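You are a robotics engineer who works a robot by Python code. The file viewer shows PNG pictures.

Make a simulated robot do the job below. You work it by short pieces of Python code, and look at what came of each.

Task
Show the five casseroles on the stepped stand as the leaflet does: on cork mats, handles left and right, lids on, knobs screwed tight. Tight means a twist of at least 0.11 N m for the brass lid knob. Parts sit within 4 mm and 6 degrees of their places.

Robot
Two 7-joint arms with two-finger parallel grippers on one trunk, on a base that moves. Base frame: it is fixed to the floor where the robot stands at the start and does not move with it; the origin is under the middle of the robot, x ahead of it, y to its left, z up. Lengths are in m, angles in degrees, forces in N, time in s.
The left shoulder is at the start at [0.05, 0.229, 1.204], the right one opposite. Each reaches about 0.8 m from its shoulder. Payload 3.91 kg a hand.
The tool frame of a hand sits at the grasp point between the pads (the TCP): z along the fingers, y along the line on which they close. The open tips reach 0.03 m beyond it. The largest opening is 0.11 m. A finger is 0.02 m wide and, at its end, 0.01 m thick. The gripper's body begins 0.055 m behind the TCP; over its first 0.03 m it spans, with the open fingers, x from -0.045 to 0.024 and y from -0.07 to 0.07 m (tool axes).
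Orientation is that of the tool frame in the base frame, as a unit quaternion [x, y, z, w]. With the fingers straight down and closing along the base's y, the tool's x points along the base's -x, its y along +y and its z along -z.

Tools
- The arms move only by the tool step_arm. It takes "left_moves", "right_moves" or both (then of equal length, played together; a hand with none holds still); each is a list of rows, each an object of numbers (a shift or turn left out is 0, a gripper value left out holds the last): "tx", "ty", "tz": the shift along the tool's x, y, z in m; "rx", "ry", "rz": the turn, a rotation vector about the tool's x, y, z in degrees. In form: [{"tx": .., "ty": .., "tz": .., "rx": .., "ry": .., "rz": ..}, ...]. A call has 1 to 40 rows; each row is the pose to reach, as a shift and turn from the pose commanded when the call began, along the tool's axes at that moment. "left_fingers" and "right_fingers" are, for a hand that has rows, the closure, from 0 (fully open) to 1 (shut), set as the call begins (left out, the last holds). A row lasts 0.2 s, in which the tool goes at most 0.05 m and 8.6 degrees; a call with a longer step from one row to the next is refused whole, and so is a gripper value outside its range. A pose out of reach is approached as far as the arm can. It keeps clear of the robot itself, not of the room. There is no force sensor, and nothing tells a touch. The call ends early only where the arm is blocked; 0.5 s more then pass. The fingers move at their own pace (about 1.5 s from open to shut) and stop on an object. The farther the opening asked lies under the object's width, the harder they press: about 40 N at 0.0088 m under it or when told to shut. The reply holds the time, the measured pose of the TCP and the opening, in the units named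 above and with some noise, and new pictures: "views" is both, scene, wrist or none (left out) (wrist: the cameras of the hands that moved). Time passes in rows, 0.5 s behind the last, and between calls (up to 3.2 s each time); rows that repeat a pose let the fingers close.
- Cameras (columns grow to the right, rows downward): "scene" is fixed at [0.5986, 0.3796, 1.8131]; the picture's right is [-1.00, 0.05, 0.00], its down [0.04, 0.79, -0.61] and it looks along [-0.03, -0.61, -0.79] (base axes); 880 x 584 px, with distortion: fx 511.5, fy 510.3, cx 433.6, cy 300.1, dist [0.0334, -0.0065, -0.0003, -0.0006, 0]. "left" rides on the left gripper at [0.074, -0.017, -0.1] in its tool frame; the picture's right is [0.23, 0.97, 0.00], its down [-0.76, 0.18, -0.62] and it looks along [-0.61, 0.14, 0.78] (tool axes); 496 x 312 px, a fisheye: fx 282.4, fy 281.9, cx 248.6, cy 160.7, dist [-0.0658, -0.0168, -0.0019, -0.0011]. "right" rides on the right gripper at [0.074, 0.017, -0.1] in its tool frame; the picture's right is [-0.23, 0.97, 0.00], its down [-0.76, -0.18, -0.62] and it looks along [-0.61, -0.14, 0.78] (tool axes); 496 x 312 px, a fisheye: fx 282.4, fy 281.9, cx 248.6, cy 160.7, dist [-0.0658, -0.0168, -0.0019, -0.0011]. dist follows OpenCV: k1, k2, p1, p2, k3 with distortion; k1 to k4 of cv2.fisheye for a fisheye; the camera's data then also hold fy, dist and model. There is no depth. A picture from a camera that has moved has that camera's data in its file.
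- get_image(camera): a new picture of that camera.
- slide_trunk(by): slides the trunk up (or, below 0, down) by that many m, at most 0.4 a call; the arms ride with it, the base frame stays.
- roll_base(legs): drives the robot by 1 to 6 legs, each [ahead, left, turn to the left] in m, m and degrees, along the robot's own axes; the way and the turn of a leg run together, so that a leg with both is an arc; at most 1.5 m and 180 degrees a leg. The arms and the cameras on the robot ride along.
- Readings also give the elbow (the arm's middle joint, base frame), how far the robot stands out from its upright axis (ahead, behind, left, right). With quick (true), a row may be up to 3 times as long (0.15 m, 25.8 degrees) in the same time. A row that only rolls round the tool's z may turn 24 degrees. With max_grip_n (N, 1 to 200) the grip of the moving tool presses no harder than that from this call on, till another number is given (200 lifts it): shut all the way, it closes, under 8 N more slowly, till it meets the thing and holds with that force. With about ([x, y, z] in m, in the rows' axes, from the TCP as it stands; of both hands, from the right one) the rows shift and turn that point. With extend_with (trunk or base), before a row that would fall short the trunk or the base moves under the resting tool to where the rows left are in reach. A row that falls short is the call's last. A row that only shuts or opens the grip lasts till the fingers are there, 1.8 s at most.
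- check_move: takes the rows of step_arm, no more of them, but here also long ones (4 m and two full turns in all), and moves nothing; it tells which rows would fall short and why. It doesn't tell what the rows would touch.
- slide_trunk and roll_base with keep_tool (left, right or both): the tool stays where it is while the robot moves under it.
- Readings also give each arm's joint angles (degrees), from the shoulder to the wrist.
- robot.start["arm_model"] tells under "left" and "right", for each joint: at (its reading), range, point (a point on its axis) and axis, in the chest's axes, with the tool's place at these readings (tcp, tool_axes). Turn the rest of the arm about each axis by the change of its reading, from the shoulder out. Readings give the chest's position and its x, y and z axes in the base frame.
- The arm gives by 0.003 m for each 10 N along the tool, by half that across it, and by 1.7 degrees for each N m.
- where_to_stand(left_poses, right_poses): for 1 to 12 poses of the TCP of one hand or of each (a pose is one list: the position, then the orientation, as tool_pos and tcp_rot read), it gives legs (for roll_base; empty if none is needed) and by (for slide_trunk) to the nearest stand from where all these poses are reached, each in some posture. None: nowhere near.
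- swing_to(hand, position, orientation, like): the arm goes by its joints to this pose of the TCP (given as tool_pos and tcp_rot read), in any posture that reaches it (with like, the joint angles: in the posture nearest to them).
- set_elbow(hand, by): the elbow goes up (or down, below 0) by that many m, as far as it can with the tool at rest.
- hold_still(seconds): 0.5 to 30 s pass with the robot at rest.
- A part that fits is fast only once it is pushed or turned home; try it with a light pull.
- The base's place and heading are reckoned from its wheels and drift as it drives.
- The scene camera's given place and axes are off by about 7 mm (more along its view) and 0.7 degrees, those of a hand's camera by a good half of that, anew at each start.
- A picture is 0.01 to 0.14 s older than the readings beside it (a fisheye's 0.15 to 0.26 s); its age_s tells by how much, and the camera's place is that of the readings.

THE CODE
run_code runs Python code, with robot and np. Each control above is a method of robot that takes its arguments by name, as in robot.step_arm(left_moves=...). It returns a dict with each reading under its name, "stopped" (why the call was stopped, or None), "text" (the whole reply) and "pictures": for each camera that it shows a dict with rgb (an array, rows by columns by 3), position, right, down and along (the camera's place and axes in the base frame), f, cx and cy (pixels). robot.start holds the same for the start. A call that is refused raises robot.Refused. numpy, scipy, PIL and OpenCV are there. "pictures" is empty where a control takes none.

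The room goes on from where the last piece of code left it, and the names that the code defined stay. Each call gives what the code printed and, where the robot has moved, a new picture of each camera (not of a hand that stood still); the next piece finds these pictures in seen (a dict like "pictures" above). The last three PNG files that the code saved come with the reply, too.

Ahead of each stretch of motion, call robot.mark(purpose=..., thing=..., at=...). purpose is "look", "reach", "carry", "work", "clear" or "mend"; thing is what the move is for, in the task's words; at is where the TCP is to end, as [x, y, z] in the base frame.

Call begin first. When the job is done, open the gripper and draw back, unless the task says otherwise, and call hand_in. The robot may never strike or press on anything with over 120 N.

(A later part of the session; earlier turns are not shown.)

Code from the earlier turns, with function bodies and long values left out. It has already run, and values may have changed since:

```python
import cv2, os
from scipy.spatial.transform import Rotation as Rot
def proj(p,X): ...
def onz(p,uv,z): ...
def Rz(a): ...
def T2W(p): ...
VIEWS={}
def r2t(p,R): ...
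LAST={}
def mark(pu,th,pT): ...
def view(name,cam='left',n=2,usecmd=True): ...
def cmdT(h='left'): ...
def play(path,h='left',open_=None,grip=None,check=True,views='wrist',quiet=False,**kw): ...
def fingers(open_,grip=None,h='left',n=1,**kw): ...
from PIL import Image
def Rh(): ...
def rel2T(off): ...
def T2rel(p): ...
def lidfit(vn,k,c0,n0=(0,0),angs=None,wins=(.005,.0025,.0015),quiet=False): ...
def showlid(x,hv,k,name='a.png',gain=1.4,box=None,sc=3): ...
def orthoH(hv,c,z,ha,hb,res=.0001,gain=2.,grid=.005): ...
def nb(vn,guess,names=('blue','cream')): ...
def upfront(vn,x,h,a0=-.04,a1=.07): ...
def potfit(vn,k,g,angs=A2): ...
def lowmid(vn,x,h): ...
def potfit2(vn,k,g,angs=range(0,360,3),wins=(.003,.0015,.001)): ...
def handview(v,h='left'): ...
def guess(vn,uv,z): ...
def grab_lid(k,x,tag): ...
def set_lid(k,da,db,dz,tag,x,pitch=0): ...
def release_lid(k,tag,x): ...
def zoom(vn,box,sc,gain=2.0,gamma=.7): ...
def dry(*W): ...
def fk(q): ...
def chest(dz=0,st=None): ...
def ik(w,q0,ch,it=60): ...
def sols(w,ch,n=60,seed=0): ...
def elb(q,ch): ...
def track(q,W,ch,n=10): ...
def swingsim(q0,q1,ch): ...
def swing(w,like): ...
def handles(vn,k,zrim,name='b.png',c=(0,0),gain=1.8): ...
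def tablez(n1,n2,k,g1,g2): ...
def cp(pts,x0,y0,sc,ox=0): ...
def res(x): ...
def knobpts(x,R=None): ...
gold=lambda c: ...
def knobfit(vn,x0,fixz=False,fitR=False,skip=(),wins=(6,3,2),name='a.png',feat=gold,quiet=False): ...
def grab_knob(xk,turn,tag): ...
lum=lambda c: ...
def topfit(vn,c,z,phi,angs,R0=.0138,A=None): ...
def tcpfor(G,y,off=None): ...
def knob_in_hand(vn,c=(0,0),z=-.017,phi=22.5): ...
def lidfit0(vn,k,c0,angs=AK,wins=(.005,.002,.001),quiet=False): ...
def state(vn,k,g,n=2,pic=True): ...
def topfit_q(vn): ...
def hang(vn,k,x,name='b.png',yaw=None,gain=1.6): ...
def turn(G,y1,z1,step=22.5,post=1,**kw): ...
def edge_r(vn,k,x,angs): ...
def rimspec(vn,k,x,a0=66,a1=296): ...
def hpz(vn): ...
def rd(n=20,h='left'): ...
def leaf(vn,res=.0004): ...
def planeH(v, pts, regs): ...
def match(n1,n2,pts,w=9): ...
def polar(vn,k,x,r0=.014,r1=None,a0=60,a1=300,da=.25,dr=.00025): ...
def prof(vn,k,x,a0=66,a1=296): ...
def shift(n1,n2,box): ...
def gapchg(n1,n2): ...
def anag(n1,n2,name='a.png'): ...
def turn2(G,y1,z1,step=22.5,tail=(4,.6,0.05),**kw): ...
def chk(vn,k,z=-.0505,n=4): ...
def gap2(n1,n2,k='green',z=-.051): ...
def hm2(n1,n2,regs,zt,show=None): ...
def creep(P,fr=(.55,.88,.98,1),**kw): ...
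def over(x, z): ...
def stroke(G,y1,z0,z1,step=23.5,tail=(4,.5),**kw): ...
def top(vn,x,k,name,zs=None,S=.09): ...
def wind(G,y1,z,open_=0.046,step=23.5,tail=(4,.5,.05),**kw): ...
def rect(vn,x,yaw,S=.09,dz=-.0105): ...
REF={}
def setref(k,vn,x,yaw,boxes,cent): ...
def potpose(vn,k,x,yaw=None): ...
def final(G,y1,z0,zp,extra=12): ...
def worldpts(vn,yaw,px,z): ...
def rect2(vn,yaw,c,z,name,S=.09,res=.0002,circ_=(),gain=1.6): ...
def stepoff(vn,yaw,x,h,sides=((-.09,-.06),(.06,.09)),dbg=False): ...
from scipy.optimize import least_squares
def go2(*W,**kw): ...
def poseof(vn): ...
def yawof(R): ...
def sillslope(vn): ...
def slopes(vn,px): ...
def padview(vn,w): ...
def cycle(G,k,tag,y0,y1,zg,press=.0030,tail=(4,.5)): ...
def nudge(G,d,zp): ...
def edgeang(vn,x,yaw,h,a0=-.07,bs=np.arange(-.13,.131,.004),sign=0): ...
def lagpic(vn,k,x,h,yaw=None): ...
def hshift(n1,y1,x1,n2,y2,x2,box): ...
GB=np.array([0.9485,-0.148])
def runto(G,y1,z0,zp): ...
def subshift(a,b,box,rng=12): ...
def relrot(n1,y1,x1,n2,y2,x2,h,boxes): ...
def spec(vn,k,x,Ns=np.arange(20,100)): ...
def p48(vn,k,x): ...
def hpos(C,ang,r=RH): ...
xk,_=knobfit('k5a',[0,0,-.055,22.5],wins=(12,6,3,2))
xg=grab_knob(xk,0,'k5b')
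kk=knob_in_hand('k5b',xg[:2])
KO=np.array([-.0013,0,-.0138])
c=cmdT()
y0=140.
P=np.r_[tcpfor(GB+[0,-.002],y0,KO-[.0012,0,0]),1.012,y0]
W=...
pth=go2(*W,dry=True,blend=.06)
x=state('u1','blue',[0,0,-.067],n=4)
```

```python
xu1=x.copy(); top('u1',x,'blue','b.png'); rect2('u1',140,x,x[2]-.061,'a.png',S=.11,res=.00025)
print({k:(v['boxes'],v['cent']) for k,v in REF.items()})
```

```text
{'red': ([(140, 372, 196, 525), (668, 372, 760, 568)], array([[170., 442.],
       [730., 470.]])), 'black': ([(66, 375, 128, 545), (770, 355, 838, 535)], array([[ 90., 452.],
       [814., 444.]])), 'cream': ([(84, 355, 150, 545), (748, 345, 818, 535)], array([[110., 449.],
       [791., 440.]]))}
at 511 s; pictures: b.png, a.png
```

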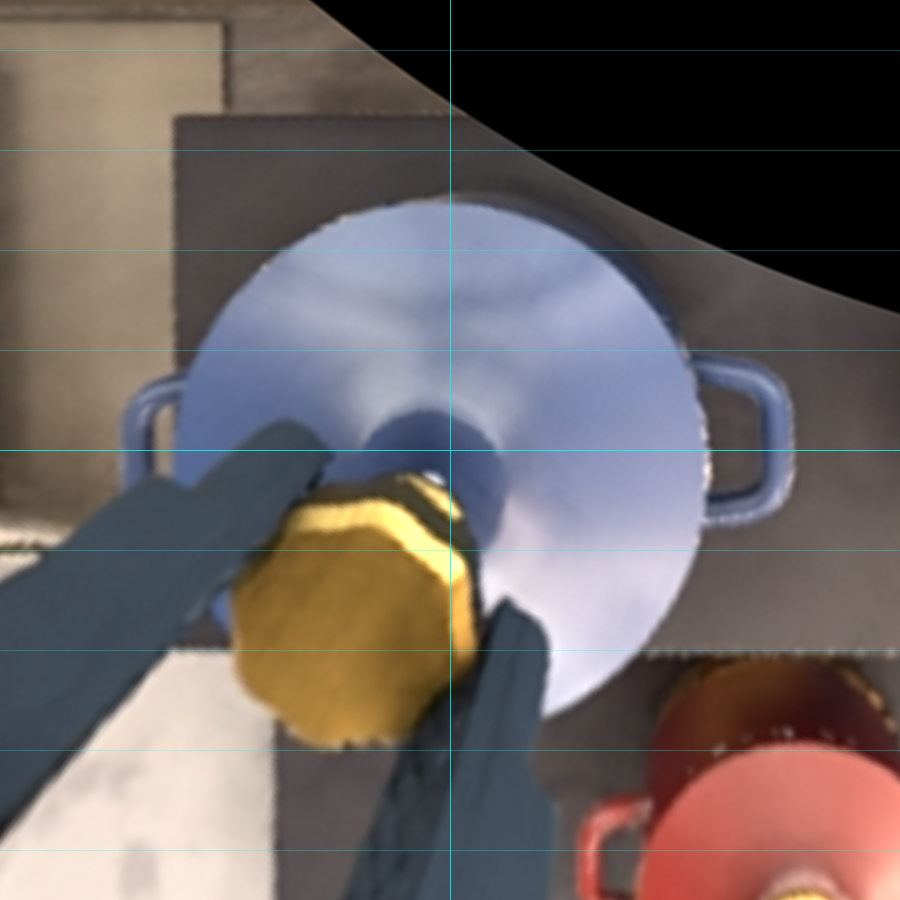

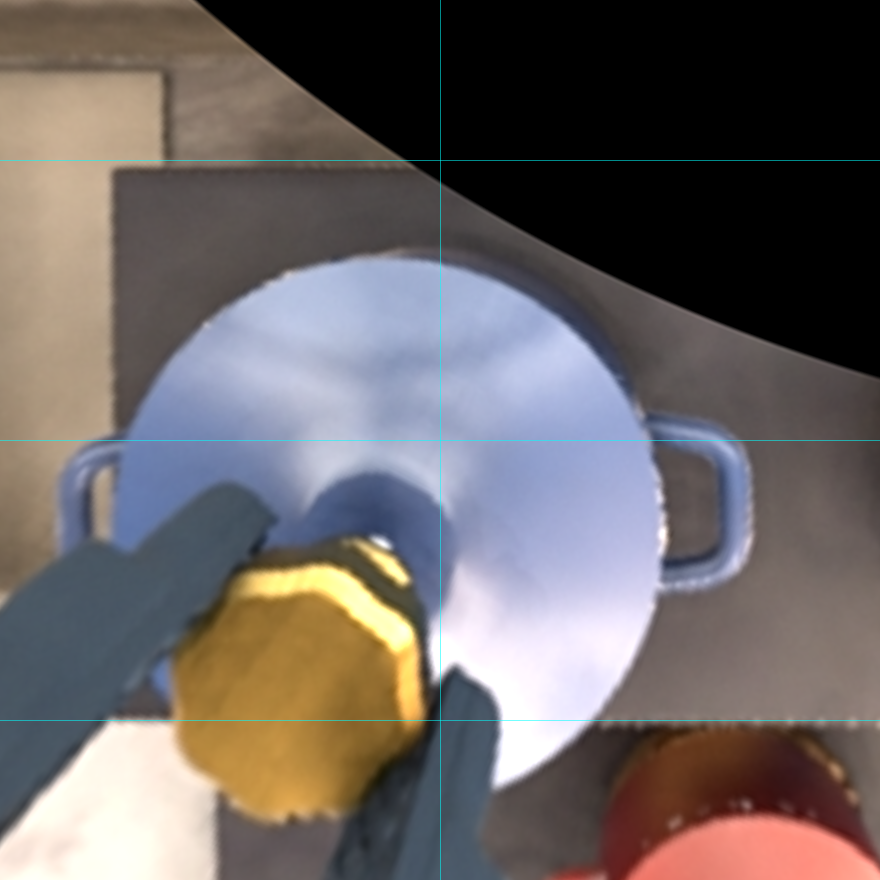

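```python
KO=np.array([-.0012,-.0001,-.0132]); creep(over(xu1,1.0045))
x=state('u2','blue',[-.001,0,-.060],n=4,pic=False); xu2=x.copy()
```

```text
t 512.2 stop None | meas [ 0.9445 -0.1456  1.0088] yaw 139.93 tilt [-0.34  0.05] | cmd [  0.9464  -0.1481   1.0045 140.    ] | d(mm) [-1.9  2.5  4.3] | w 0.0308 
   q [75.2, 69.2, -63.7, 63.0, 79.6, -98.8, 160.4] elbow [ 0.662  -0.0602  1.1566] chest z 1.1798
u2 yaw 140 lid [ -0.8  -0.  -60.3] knob [ -0.6  -0.1 -13.7] phi 23.4 | knob top above lid edge 46.6
at 512 s; pictures: scene, left
```

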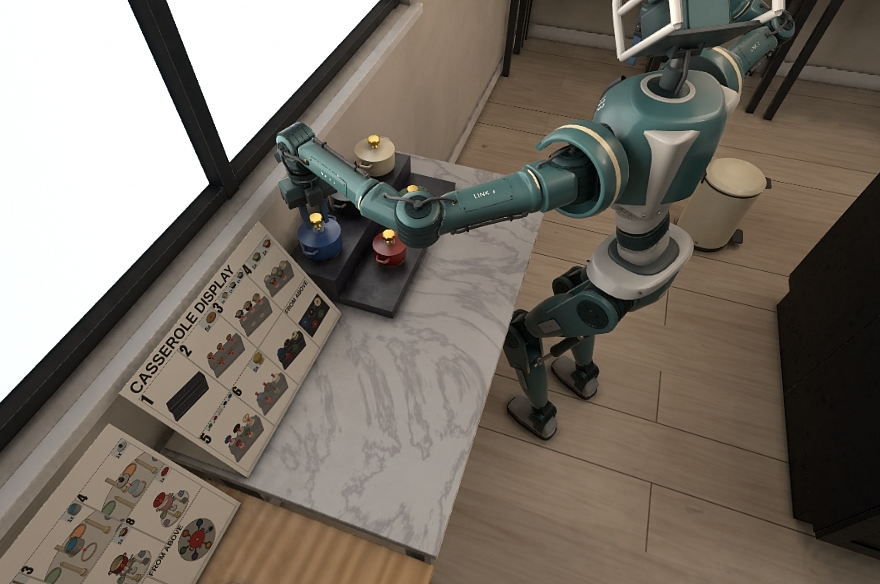

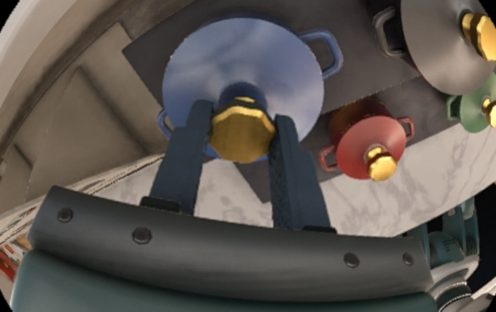

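```python
KO=np.array([-.0010,-.0001,-.0135]); creep(over(xu2,.9932),fr=(.35,.65,.88,.98,1))
x=state('u3','blue',[-.001,0,-.052],n=4); xu3=x.copy(); rd(3)
```

```text
t 513.3 stop None | meas [ 0.9459 -0.1467  0.999 ] yaw 140.09 tilt [0.02 0.11] | cmd [  0.9462  -0.148    0.9932 140.    ] | d(mm) [-0.4  1.3  5.8] | w 0.0308 
   q [73.9, 69.4, -63.7, 63.3, 79.9, -97.4, 160.6] elbow [ 0.6595 -0.0578  1.1516] chest z 1.1808
u3 yaw 140 lid [ -1.    0.2 -52. ] knob [ -0.6  -0.1 -13.8] phi 23.3 | knob top above lid edge 38.2
   rd: d(mm,deg) [-1.28  1.76  6.52  0.05] sd [0. 0. 0. 0.]
at 513 s; pictures: scene, left, a.png
```

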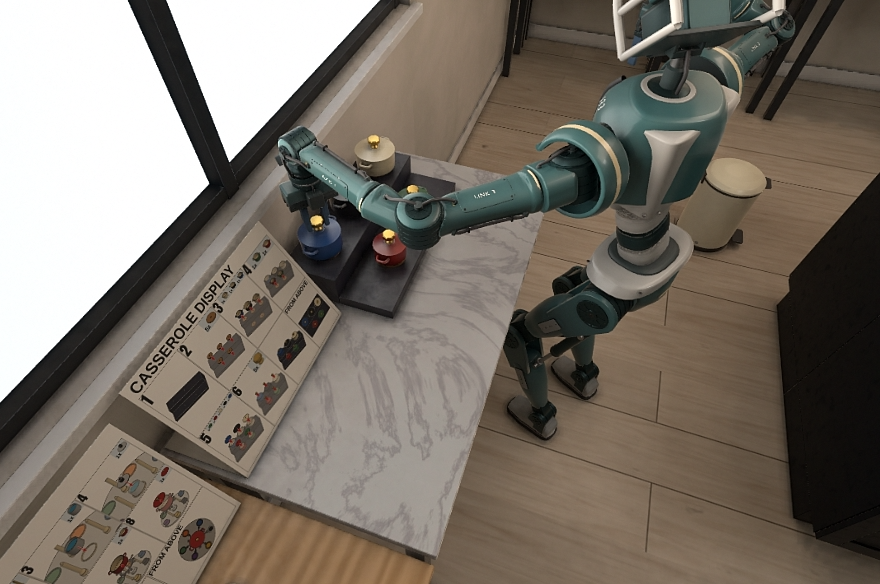

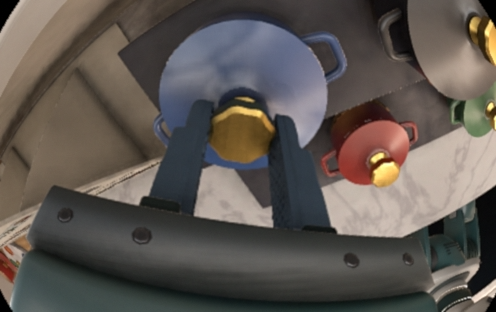

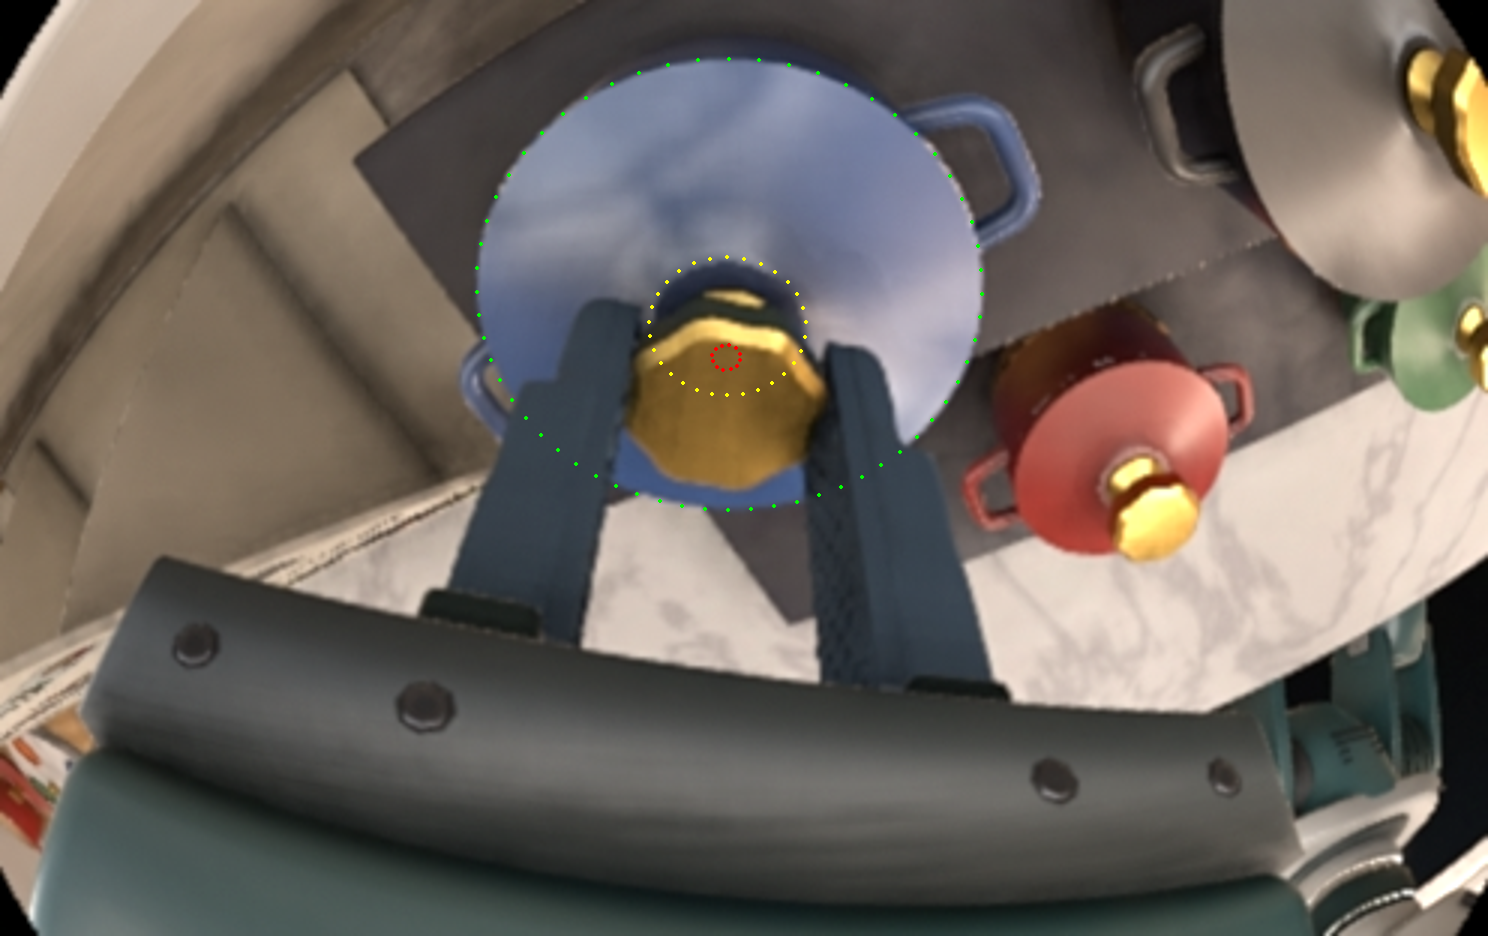

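```python
KO=np.array([-.0022,.0002,-.0138]); c=cmdT(); GU=c[:2]+(Rz(np.radians(c[3]))@np.r_[KO[:2],0])[:2]+[0,-.001]; print(GU)
mark('work','brass lid knob',np.r_[GU,.992])
stroke(GU,-175,.9932,.9923)
x=state('u4','blue',[-.001,0,-.051],n=4,pic=False); xu4=x.copy(); top('u4',x,'blue','b.png'); rect2('u4',-175,x,x[2]-.061,'a.png',S=.11,res=.00025)
```

```text
[ 0.9478 -0.1506]
t 516.8 stop None | meas [ 0.944  -0.1487  0.9988] yaw -175.03 tilt [-0.06  0.22] | cmd [   0.9456   -0.1506    0.9923 -175.    ] | d(mm) [-1.6  1.9  6.5] | w 0.0308 
   q [76.7, 69.8, -68.5, 63.7, 81.8, -96.0, -153.7] elbow [ 0.6592 -0.0578  1.1557] chest z 1.1811
u4 yaw -175 lid [ -1.    0.2 -51.2] knob [ -1.3  -0.  -13.6] phi 22.1 | knob top above lid edge 37.6
at 517 s; pictures: scene, left, b.png, a.png
```

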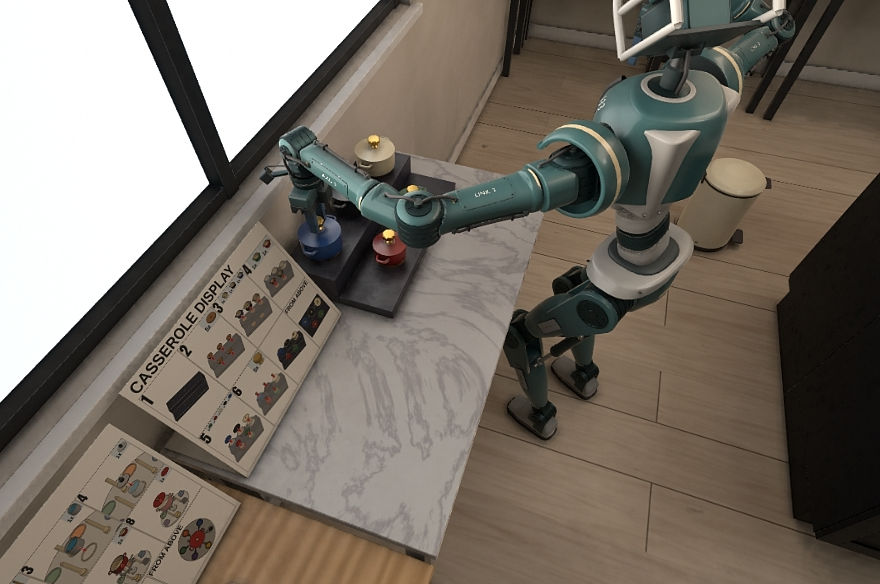

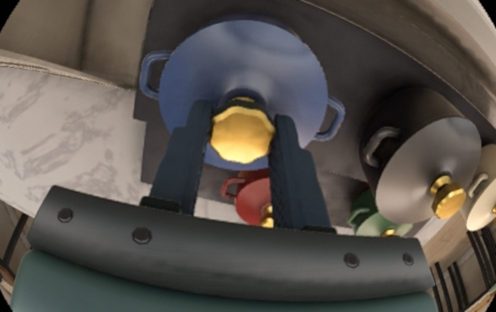

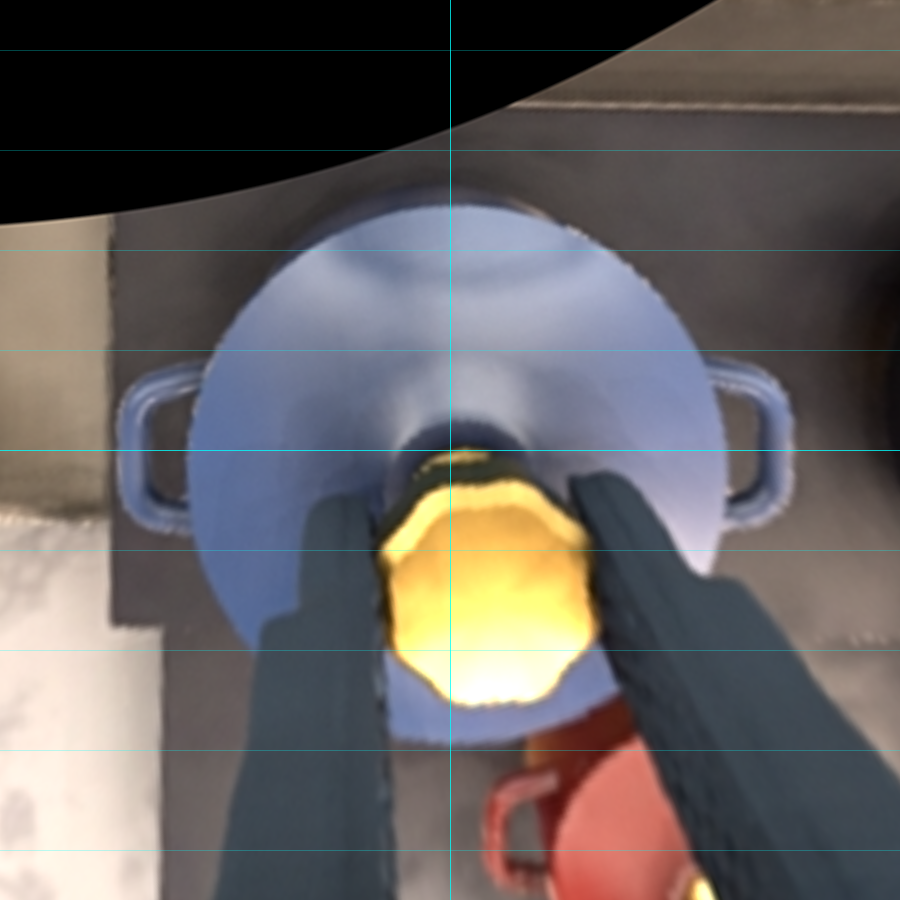

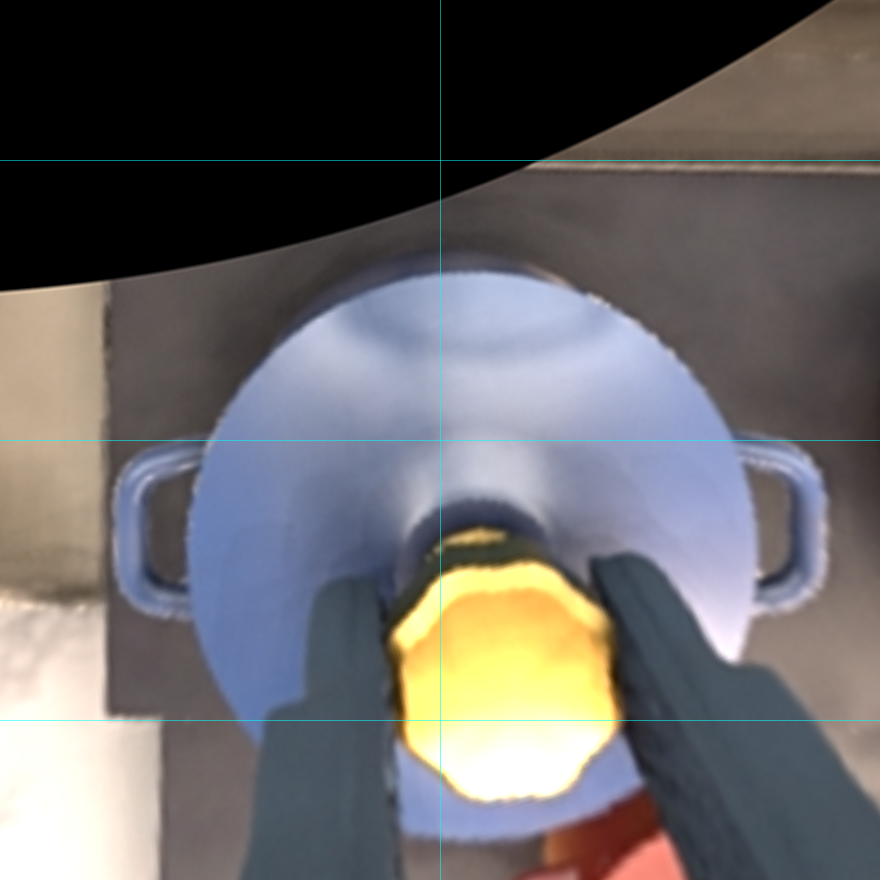

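```python
setref('blue','u4',xu4,-175,[(110,355,184,545),(732,350,802,540)],[(133,449),(777,444)])
KO=np.array([0,0,-.0165])
x,pp=cycle(GU,'blue','u5',140,-175,.9978); xu5=x.copy(); topfit_q('u5'); print(topfit_q('u5'),x); lagpic('u5','blue',x,.061)
```

```text
t 521.5 stop None | meas [ 0.9476 -0.1486  1.0004] yaw 139.83 tilt [-0.11  0.02] | cmd [  0.9478  -0.1506   0.9978 140.    ] | d(mm) [-0.1  2.1  2.6] | w 0.0308 
   q [75.0, 69.0, -64.8, 62.7, 80.2, -97.5, 160.5] elbow [ 0.6611 -0.0619  1.1536] chest z 1.1795
u5a blue centre [ 0.0014  0.0001 -0.0532] n 65 med 0.00011
t 524.9 stop None | meas [ 0.9474 -0.1486  0.9984] yaw -175.03 tilt [0. 0.] | cmd [   0.9478   -0.1506    0.9939 -175.    ] | d(mm) [-0.3  2.   4.5] | w 0.0308 
   q [77.2, 69.4, -68.7, 62.8, 81.7, -96.2, -154.0] elbow [ 0.6575 -0.0607  1.1585] chest z 1.1792
u5 blue centre [ 0.0015  0.0001 -0.0525] n 67 med 0.00010
   pot angle -0.6  centre from lid (mm) [ 0.9 -0.6] lid [ 0.9463 -0.1508] pot [ 0.9472 -0.1514] q [0.97 0.97]
[ 0.0012  0.     -0.0156 22.2249] [ 0.0015  0.0001 -0.0525  0.      0.    ]
   picture turned by (back, front edge): -1.93 n20 | 0.73 n9 edges at [ 0.0688 -0.0689]
at 525 s; pictures: scene
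```

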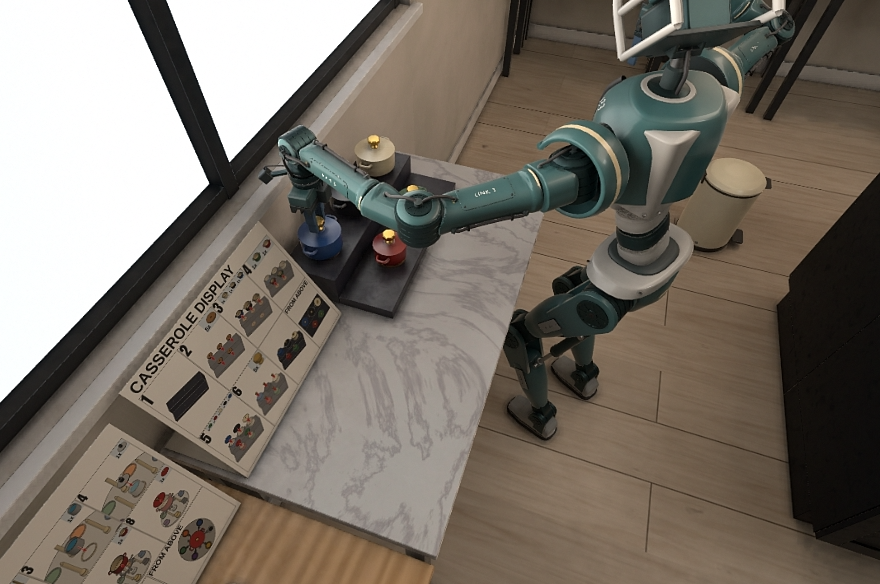

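```python
x,pp=cycle(GU,'blue','u6',140,-175,.9969); xu6=x.copy(); print(topfit_q('u6'),x); lagpic('u6','blue',x,.061)
```

```text
t 529.6 stop None | meas [ 0.9477 -0.1484  0.9988] yaw 139.93 tilt [-0.11  0.02] | cmd [  0.9478  -0.1506   0.9969 140.    ] | d(mm) [-0.1  2.2  1.9] | w 0.0307 
   q [73.9, 68.8, -63.5, 62.7, 79.5, -97.6, 160.5] elbow [ 0.6617 -0.0635  1.1518] chest z 1.1794
u6a blue centre [ 0.0011  0.0002 -0.0512] n 65 med 0.00010
t 533.0 stop None | meas [ 0.9482 -0.1476  0.9977] yaw -175.03 tilt [0. 0.] | cmd [   0.9478   -0.1506    0.993  -175.    ] | d(mm) [0.4 3.1 4.7] | w 0.0307 
   q [79.3, 69.7, -72.4, 62.8, 83.2, -95.1, -154.1] elbow [ 0.6619 -0.0641  1.1625] chest z 1.1794
u6 blue centre [ 0.0011  0.0002 -0.0504] n 68 med 0.00010
   pot angle -0.4  centre from lid (mm) [ 0.6 -1.1] lid [ 0.9467 -0.1509] pot [ 0.9473 -0.152 ] q [0.97 0.97]
[ 0.0009 -0.     -0.0146 22.6052] [ 0.0011  0.0002 -0.0504  0.      0.    ]
   picture turned by (back, front edge): -1.05 n20 | -0.67 n10 edges at [ 0.0685 -0.0698]
at 533 s; pictures: scene
```

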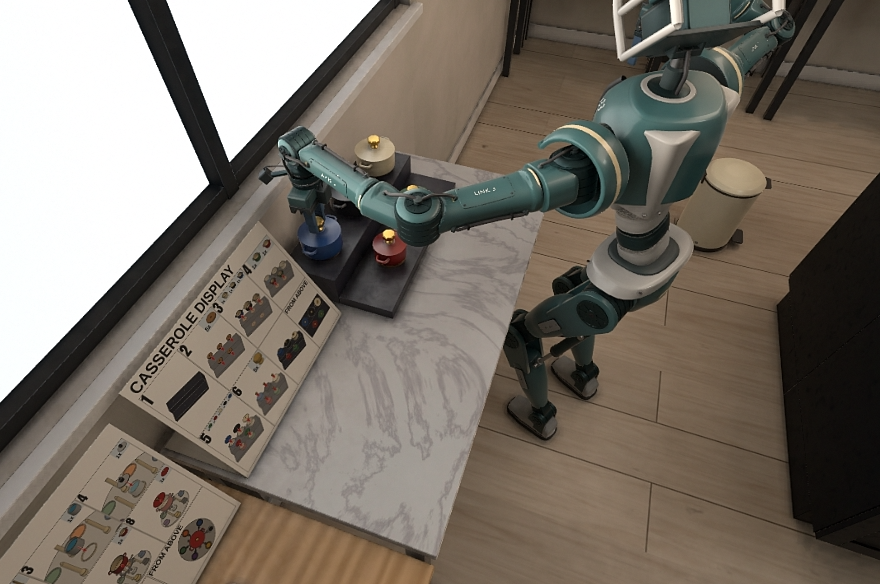

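```python
x,pp=cycle(GU,'blue','u7',140,-175,.9966,tail=(4,.5,.05)); xu7=x.copy(); print(topfit_q('u7'),x); lagpic('u7','blue',x,.061)
top('u7',x,'blue','b.png')
```

```text
t 537.6 stop None | meas [ 0.9477 -0.1478  0.9988] yaw 140.19 tilt [-0.11  0.02] | cmd [  0.9478  -0.1506   0.9966 140.    ] | d(mm) [-0.   2.9  2.2] | w 0.0307 
   q [73.6, 68.6, -62.8, 62.6, 79.2, -97.8, 160.7] elbow [ 0.6629 -0.0634  1.1523] chest z 1.18
u7a blue centre [ 0.0015  0.0002 -0.0515] n 71 med 0.00007
t 541.2 stop None | meas [ 0.9481 -0.1484  0.9976] yaw -175.03 tilt [ 0.25 -0.06] | cmd [   0.9478   -0.1506    0.9927 -175.    ] | d(mm) [0.3 2.3 4.9] | w 0.0307 
   q [77.0, 69.6, -69.1, 63.3, 81.9, -95.5, -154.0] elbow [ 0.6625 -0.0592  1.16  ] chest z 1.1822
u7 blue centre [ 0.0016  0.0001 -0.0508] n 69 med 0.00010
   pot angle -0.0  centre from lid (mm) [ 0.6 -1. ] lid [ 0.9462 -0.1509] pot [ 0.9468 -0.1519] q [0.97 0.98]
[ 0.0014  0.     -0.0159 22.3288] [ 0.0016  0.0001 -0.0508  0.      0.    ]
   picture turned by (back, front edge): -0.41 n22 | -0.37 n10 edges at [ 0.0686 -0.0704]
at 541 s; pictures: scene, b.png
```

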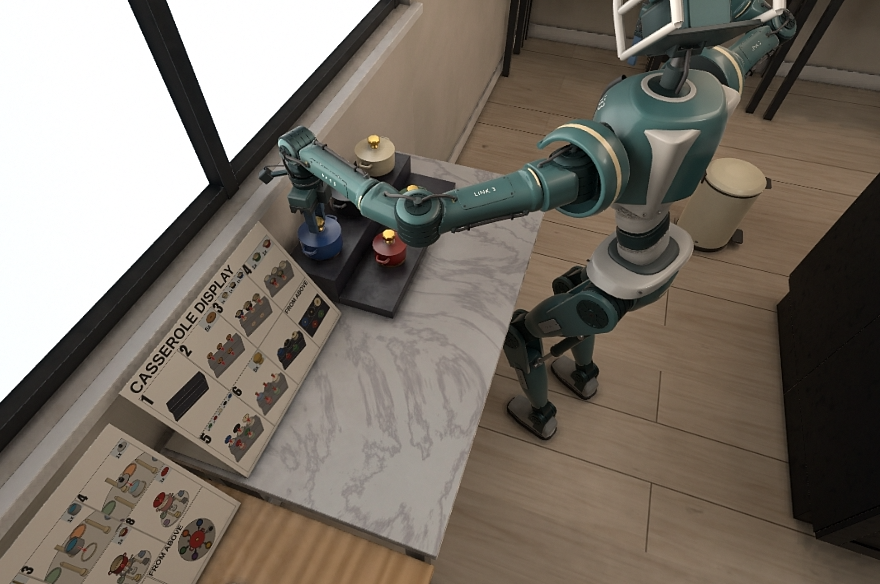

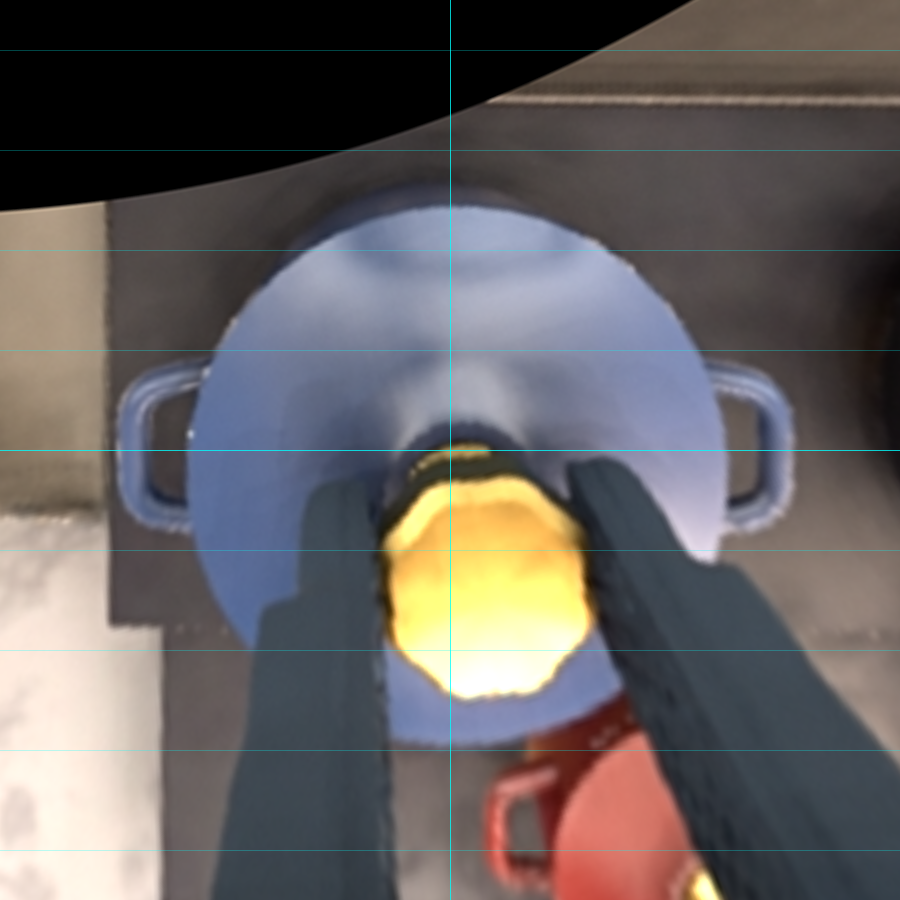

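```python
for vn in ['c7','c8','c9','c10','c11','c12','c13','b7','b8','b9','b10','b11']:
    v=VIEWS[vn]; p,R=r2t(*v['read']); print(vn,np.round(p,4),'yaw %.2f'%yawof(R), 'age',v.get('age_s'))
```

```text
c7 [ 0.9424 -0.4804  1.0027] yaw 165.04 age 0.198
c8 [ 0.9444 -0.4794  1.0011] yaw -84.64 age 0.207
c9 [ 0.9455 -0.4803  1.0023] yaw -92.74 age 0.206
c10 [ 0.9432 -0.4805  1.0021] yaw 165.08 age 0.204
c11 [ 0.9441 -0.4801  1.0005] yaw 160.19 age 0.185
c12 [ 0.9437 -0.4792  1.0008] yaw 149.04 age 0.184
c13 [ 0.9444 -0.4793  1.0008] yaw 148.87 age 0.2
b7 [ 0.9447 -0.3154  1.0055] yaw 167.14 age 0.187
b8 [ 0.943  -0.3164  1.0044] yaw -132.75 age 0.18
b9 [ 0.9452 -0.3166  1.005 ] yaw -140.49 age 0.196
b10 [ 0.9439 -0.3162  1.0048] yaw -148.62 age 0.178
b11 [ 0.9447 -0.3164  1.005 ] yaw -149.06 age 0.194
at 541 s; pictures: none, as the robot has not moved
```

```python
wind(GU,50,.9962,tail=(4,.3),quiet=True); fingers(0.0,200)
view('u8a',n=4); xa,_=lidfit0('u8a','blue',[0,0,-.051]); print(topfit_q('u8a'))
stroke(GU,-165,.9946,.9940,tail=(4,.5,.05))
view('u8',n=6); xu8,_=lidfit0('u8','blue',[0,0,-.051]); print(topfit_q('u8')); potpose('u8','blue',xu8); lagpic('u8','blue',xu8,.061)
gap2('u8a','u8','blue'); gap2('u7a','u7','blue'); gap2('u6a','u6','blue')
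top('u8',xu8,'blue','b.png')
```

```text
t 544.9 stop None | meas [ 0.9469 -0.1483  0.998 ] yaw 50.23 tilt [ 0.07 -0.09] | cmd [ 0.9478 -0.1506  0.9962 50.    ] | d(mm) [-0.9  2.3  1.8] | w 0.0308 
   q [73.7, 68.9, -63.3, 62.9, 79.5, -97.5, 70.8] elbow [ 0.6621 -0.0612  1.1506] chest z 1.1805
u8a blue centre [ 0.0003  0.0001 -0.0517] n 70 med 0.00007
[ 0.0002 -0.     -0.0167 22.4794]
t 547.6 stop None | meas [ 0.9463 -0.1497  0.9971] yaw -165.33 tilt [ 0.04 -0.11] | cmd [   0.9478   -0.1506    0.994  -165.    ] | d(mm) [-1.5  0.9  3.1] | w 0.0308 
   q [76.2, 69.3, -67.2, 62.9, 81.3, -96.4, -144.4] elbow [ 0.6619 -0.0631  1.1547] chest z 1.1795
u8 blue centre [ 0.0003  0.0001 -0.051 ] n 68 med 0.00012
[ 0.0002  0.     -0.0166 22.0839]
   pot angle -0.6  centre from lid (mm) [-0.3 -0.2] lid [ 0.9475 -0.1508] pot [ 0.9472 -0.151 ] q [0.96 0.81]
   picture turned by (back, front edge): -0.68 n29 | 0.28 n10 edges at [ 0.0673 -0.0702]
u8a -> u8 lid d [-0.02 -0.    0.72] knob dz [-0.17 -0.06  0.02] closed 0.74
u7a -> u7 lid d [ 0.06 -0.02  0.74] knob dz [-0.23  0.18 -1.01] closed 1.15
u6a -> u6 lid d [-0.01 -0.03  0.79] knob dz [-0.11  0.26 -1.81] closed 1.57
at 548 s; pictures: scene, left, b.png
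```

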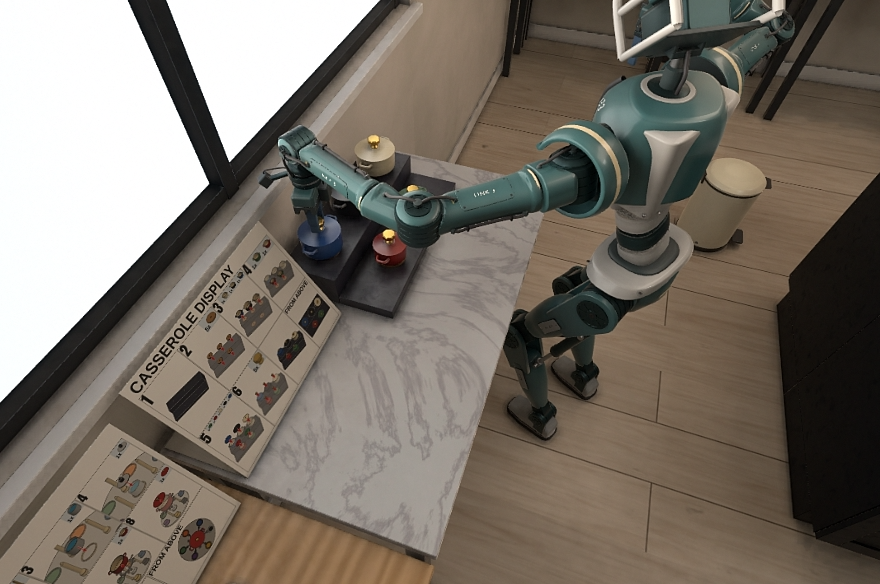

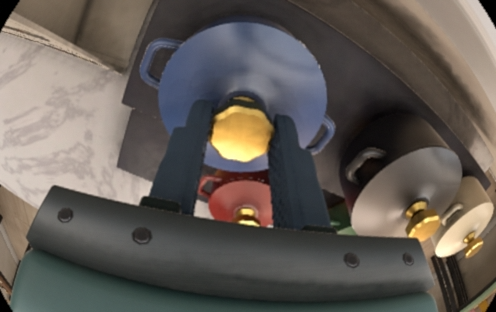

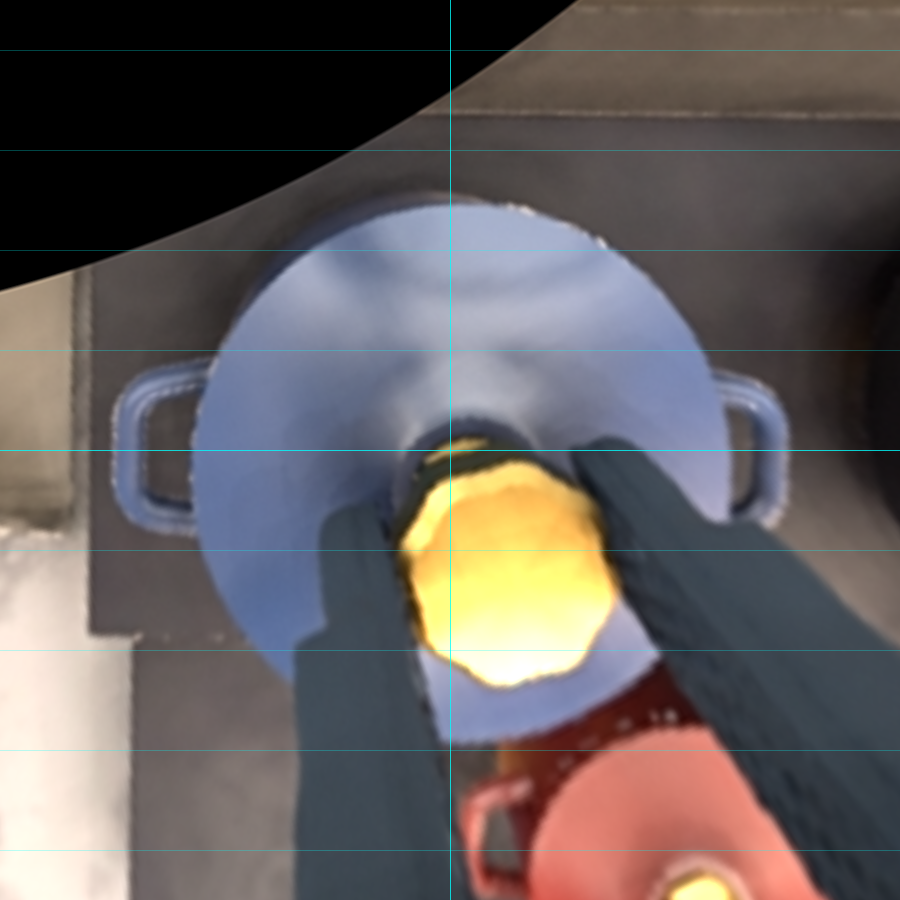

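```python
c=cmdT(); zp=.9886
play(np.array([np.r_[GU,z,c[3]-a,0] for z,a in [(.9905,0.),(zp,1.5),(zp,6),(zp,9.3),(zp,9.93),(zp,10)]]))
view('u9',n=6); xu9,_=lidfit0('u9','blue',[0,0,-.051]); print(topfit_q('u9')); potpose('u9','blue',xu9); lagpic('u9','blue',xu9,.061)
gap2('u8','u9','blue'); p48('u8','blue',xu8); p48('u9','blue',xu9); p48('u7','blue',xu7); p48('u6','blue',xu6); p48('u5','blue',xu5); p48('u4','blue',xu4); rd(1)
top('u9',xu9,'blue','b.png'); anag('u8','u9')
```

```text
t 549.1 stop None | meas [ 0.9462 -0.1497  0.9969] yaw -174.92 tilt [0.47 0.  ] | cmd [   0.9478   -0.1506    0.9886 -175.    ] | d(mm) [-1.6  0.9  8.3] | w 0.0308 
   q [75.9, 69.3, -67.0, 62.9, 81.1, -96.1, -154.1] elbow [ 0.6588 -0.0617  1.1553] chest z 1.1788
u9 blue centre [ 0.0005  0.     -0.0509] n 71 med 0.00007
[ 0.0002  0.     -0.0167 22.1486]
   pot angle -1.0  centre from lid (mm) [-0.3 -0.2] lid [ 0.9473 -0.1507] pot [ 0.947  -0.1509] q [0.97 0.97]
   picture turned by (back, front edge): -0.18 n21 | -0.39 n11 edges at [ 0.0673 -0.0719]
u8 -> u9 lid d [ 0.22 -0.04  0.07] knob dz [-0.51 -0.63 -0.3 ] closed 0.53
   rim facets: amp 22 phase -143
   rim facets: amp 30 phase 144
   rim facets: amp 53 phase 49
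   rim facets: amp 46 phase 49
   rim facets: amp 47 phase 73
   rim facets: amp 27 phase 15
   rd: d(mm,deg) [-0.59  0.09  9.4   0.19] sd [0. 0. 0. 0.]
at 549 s; pictures: scene, left, b.png, a.png
```

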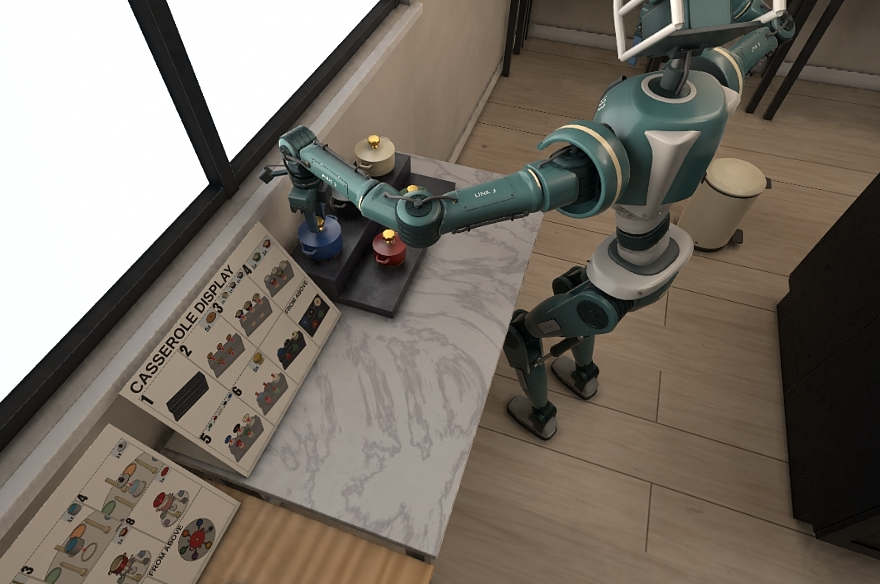

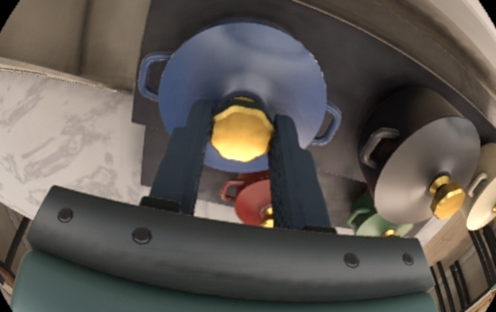

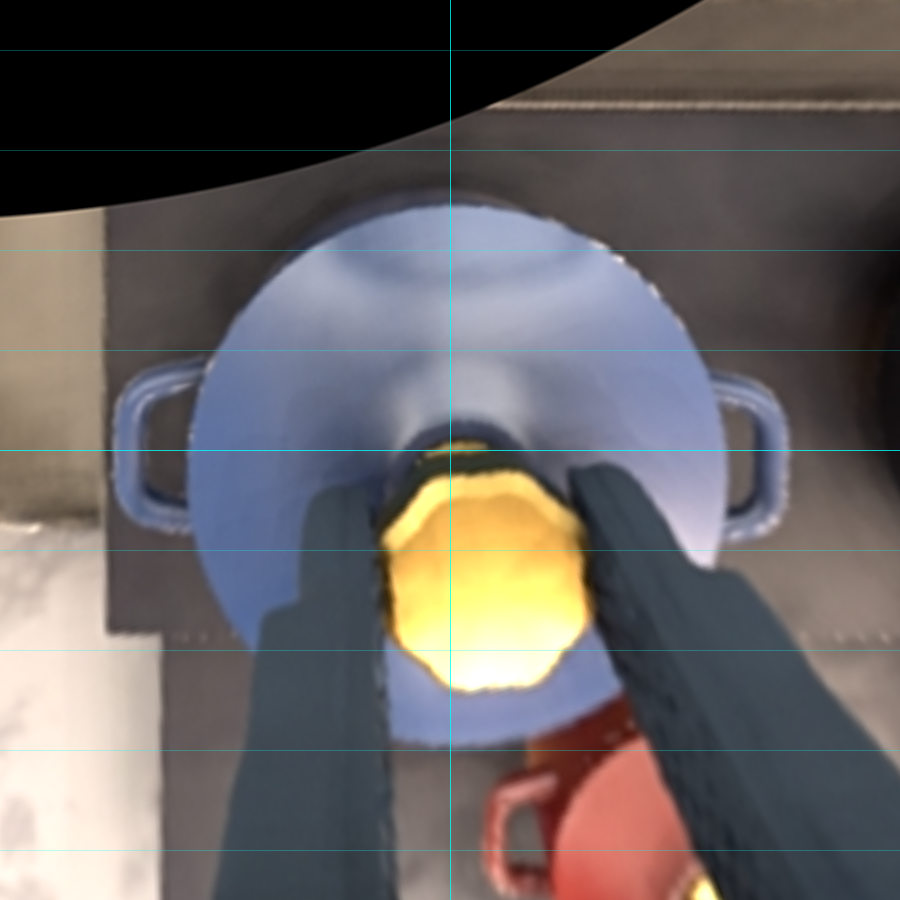

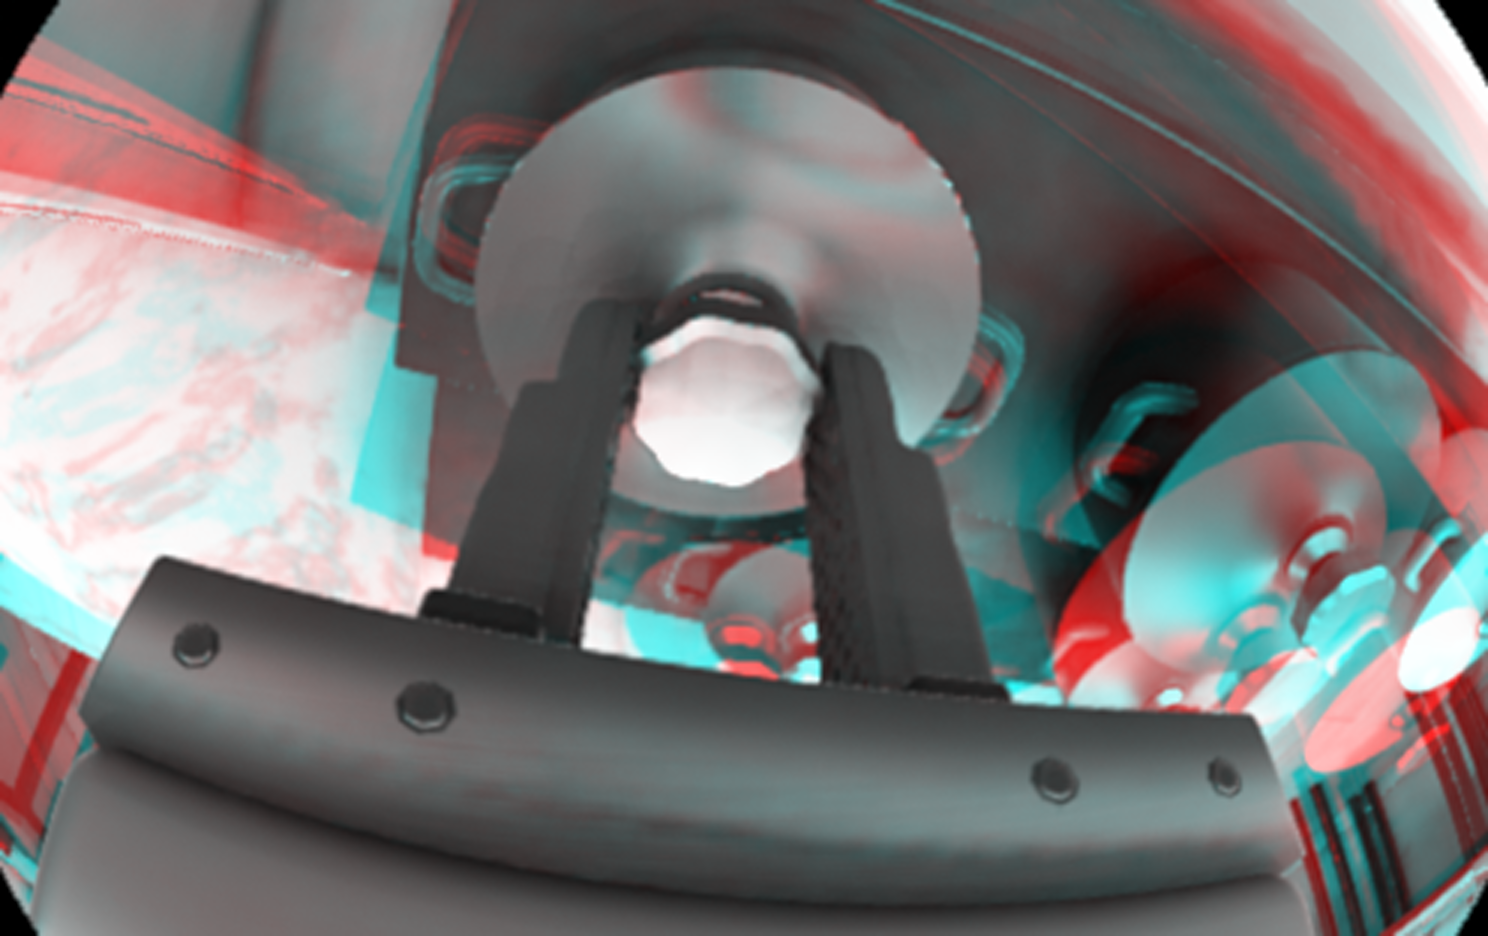

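```python
def camfit(n1,n2,regs,pic=None,sig=1.0):
    # 6-dof correction of view n2 (about the TCP) so that planar regions match view n1
    v1,v2=VIEWS[n1],VIEWS[n2]; g1=cv2.GaussianBlur(v1['f32'].mean(2).astype(np.float32),(0,0),sig); g2=cv2.GaussianBlur(v2['f32'].mean(2).astype(np.float32),(0,0),sig)
    from scipy.ndimage import map_coordinates
    PW=[];I1=[];ID=[]; dbg=np.clip(v1['f32']*1.3,0,255).astype(np.uint8).copy()
    for i,(poly,z) in enumerate(regs):
        m=np.zeros(g1.shape,np.uint8); cv2.fillPoly(m,[np.array(poly,np.int32)],1); yy,xx=np.nonzero(m); cv2.polylines(dbg,[np.array(poly,np.int32)],True,(0,255,0))
        PW.append(onz(v1,np.c_[xx,yy],z)); I1.append(g1[yy,xx]); ID.append(np.full(len(xx),i))
    PW=np.vstack(PW); I1=np.concatenate(I1); ID=np.concatenate(ID); c0=T2W(np.r_[GU,.995])
    def res(p):
        R=Rot.from_rotvec(T2W(np.radians(p[3:6]))).as_matrix(); X=(PW-c0-T2W(p[:3]*.001))@R+c0; uv=proj(v2,X); I2=map_coordinates(g2,[uv[:,1],uv[:,0]],order=3,mode='nearest',prefilter=False); r=np.zeros(len(I2))
        for i in range(len(regs)):
            s=ID==i; A=np.c_[I2[s],np.ones(s.sum())]; r[s]=A@np.linalg.lstsq(A,I1[s],rcond=None)[0]-I1[s]
        return r
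    o=least_squares(res,np.zeros(6),loss='soft_l1',f_scale=2.,diff_step=None,x_scale=[1,1,1,.3,.3,.3],jac='3-point')
    print(n1,'->',n2,'shift mm',np.round(o.x[:3],2),'turn deg',np.round(o.x[3:],2),'rms %.2f'%o.fun.std())
    if pic: Image.fromarray(dbg).resize((1488,936),Image.BICUBIC).save(pic)
    return o.x
REG=[([(4,75),(120,100),(124,130),(138,134),(134,178),(60,178),(30,185),(4,160)],.7944),
     ([(126,95),(138,95),(140,125),(150,128),(148,134),(126,128)],.8861),
     ([(140,14),(160,8),(150,45),(135,50)],.8861),
     ([(295,2),(330,2),(440,75),(425,88),(340,40)],.8861)]
for n in ['u9','u6','u5','u4']: camfit('u7',n,REG,'a.png')
```

```text
u7 -> u9 shift mm [-0.19 -0.85  4.26] turn deg [ 0.   -0.24 -0.19] rms 1.07
u7 -> u6 shift mm [-0.34  0.15 -0.3 ] turn deg [0.12 0.12 0.65] rms 1.51
u7 -> u5 shift mm [-0.43 -0.21  0.63] turn deg [-0.06  0.08  1.47] rms 1.55
u7 -> u4 shift mm [0.13 0.22 1.58] turn deg [0.02 0.13 0.35] rms 1.82
at 549 s; pictures: a.png
```

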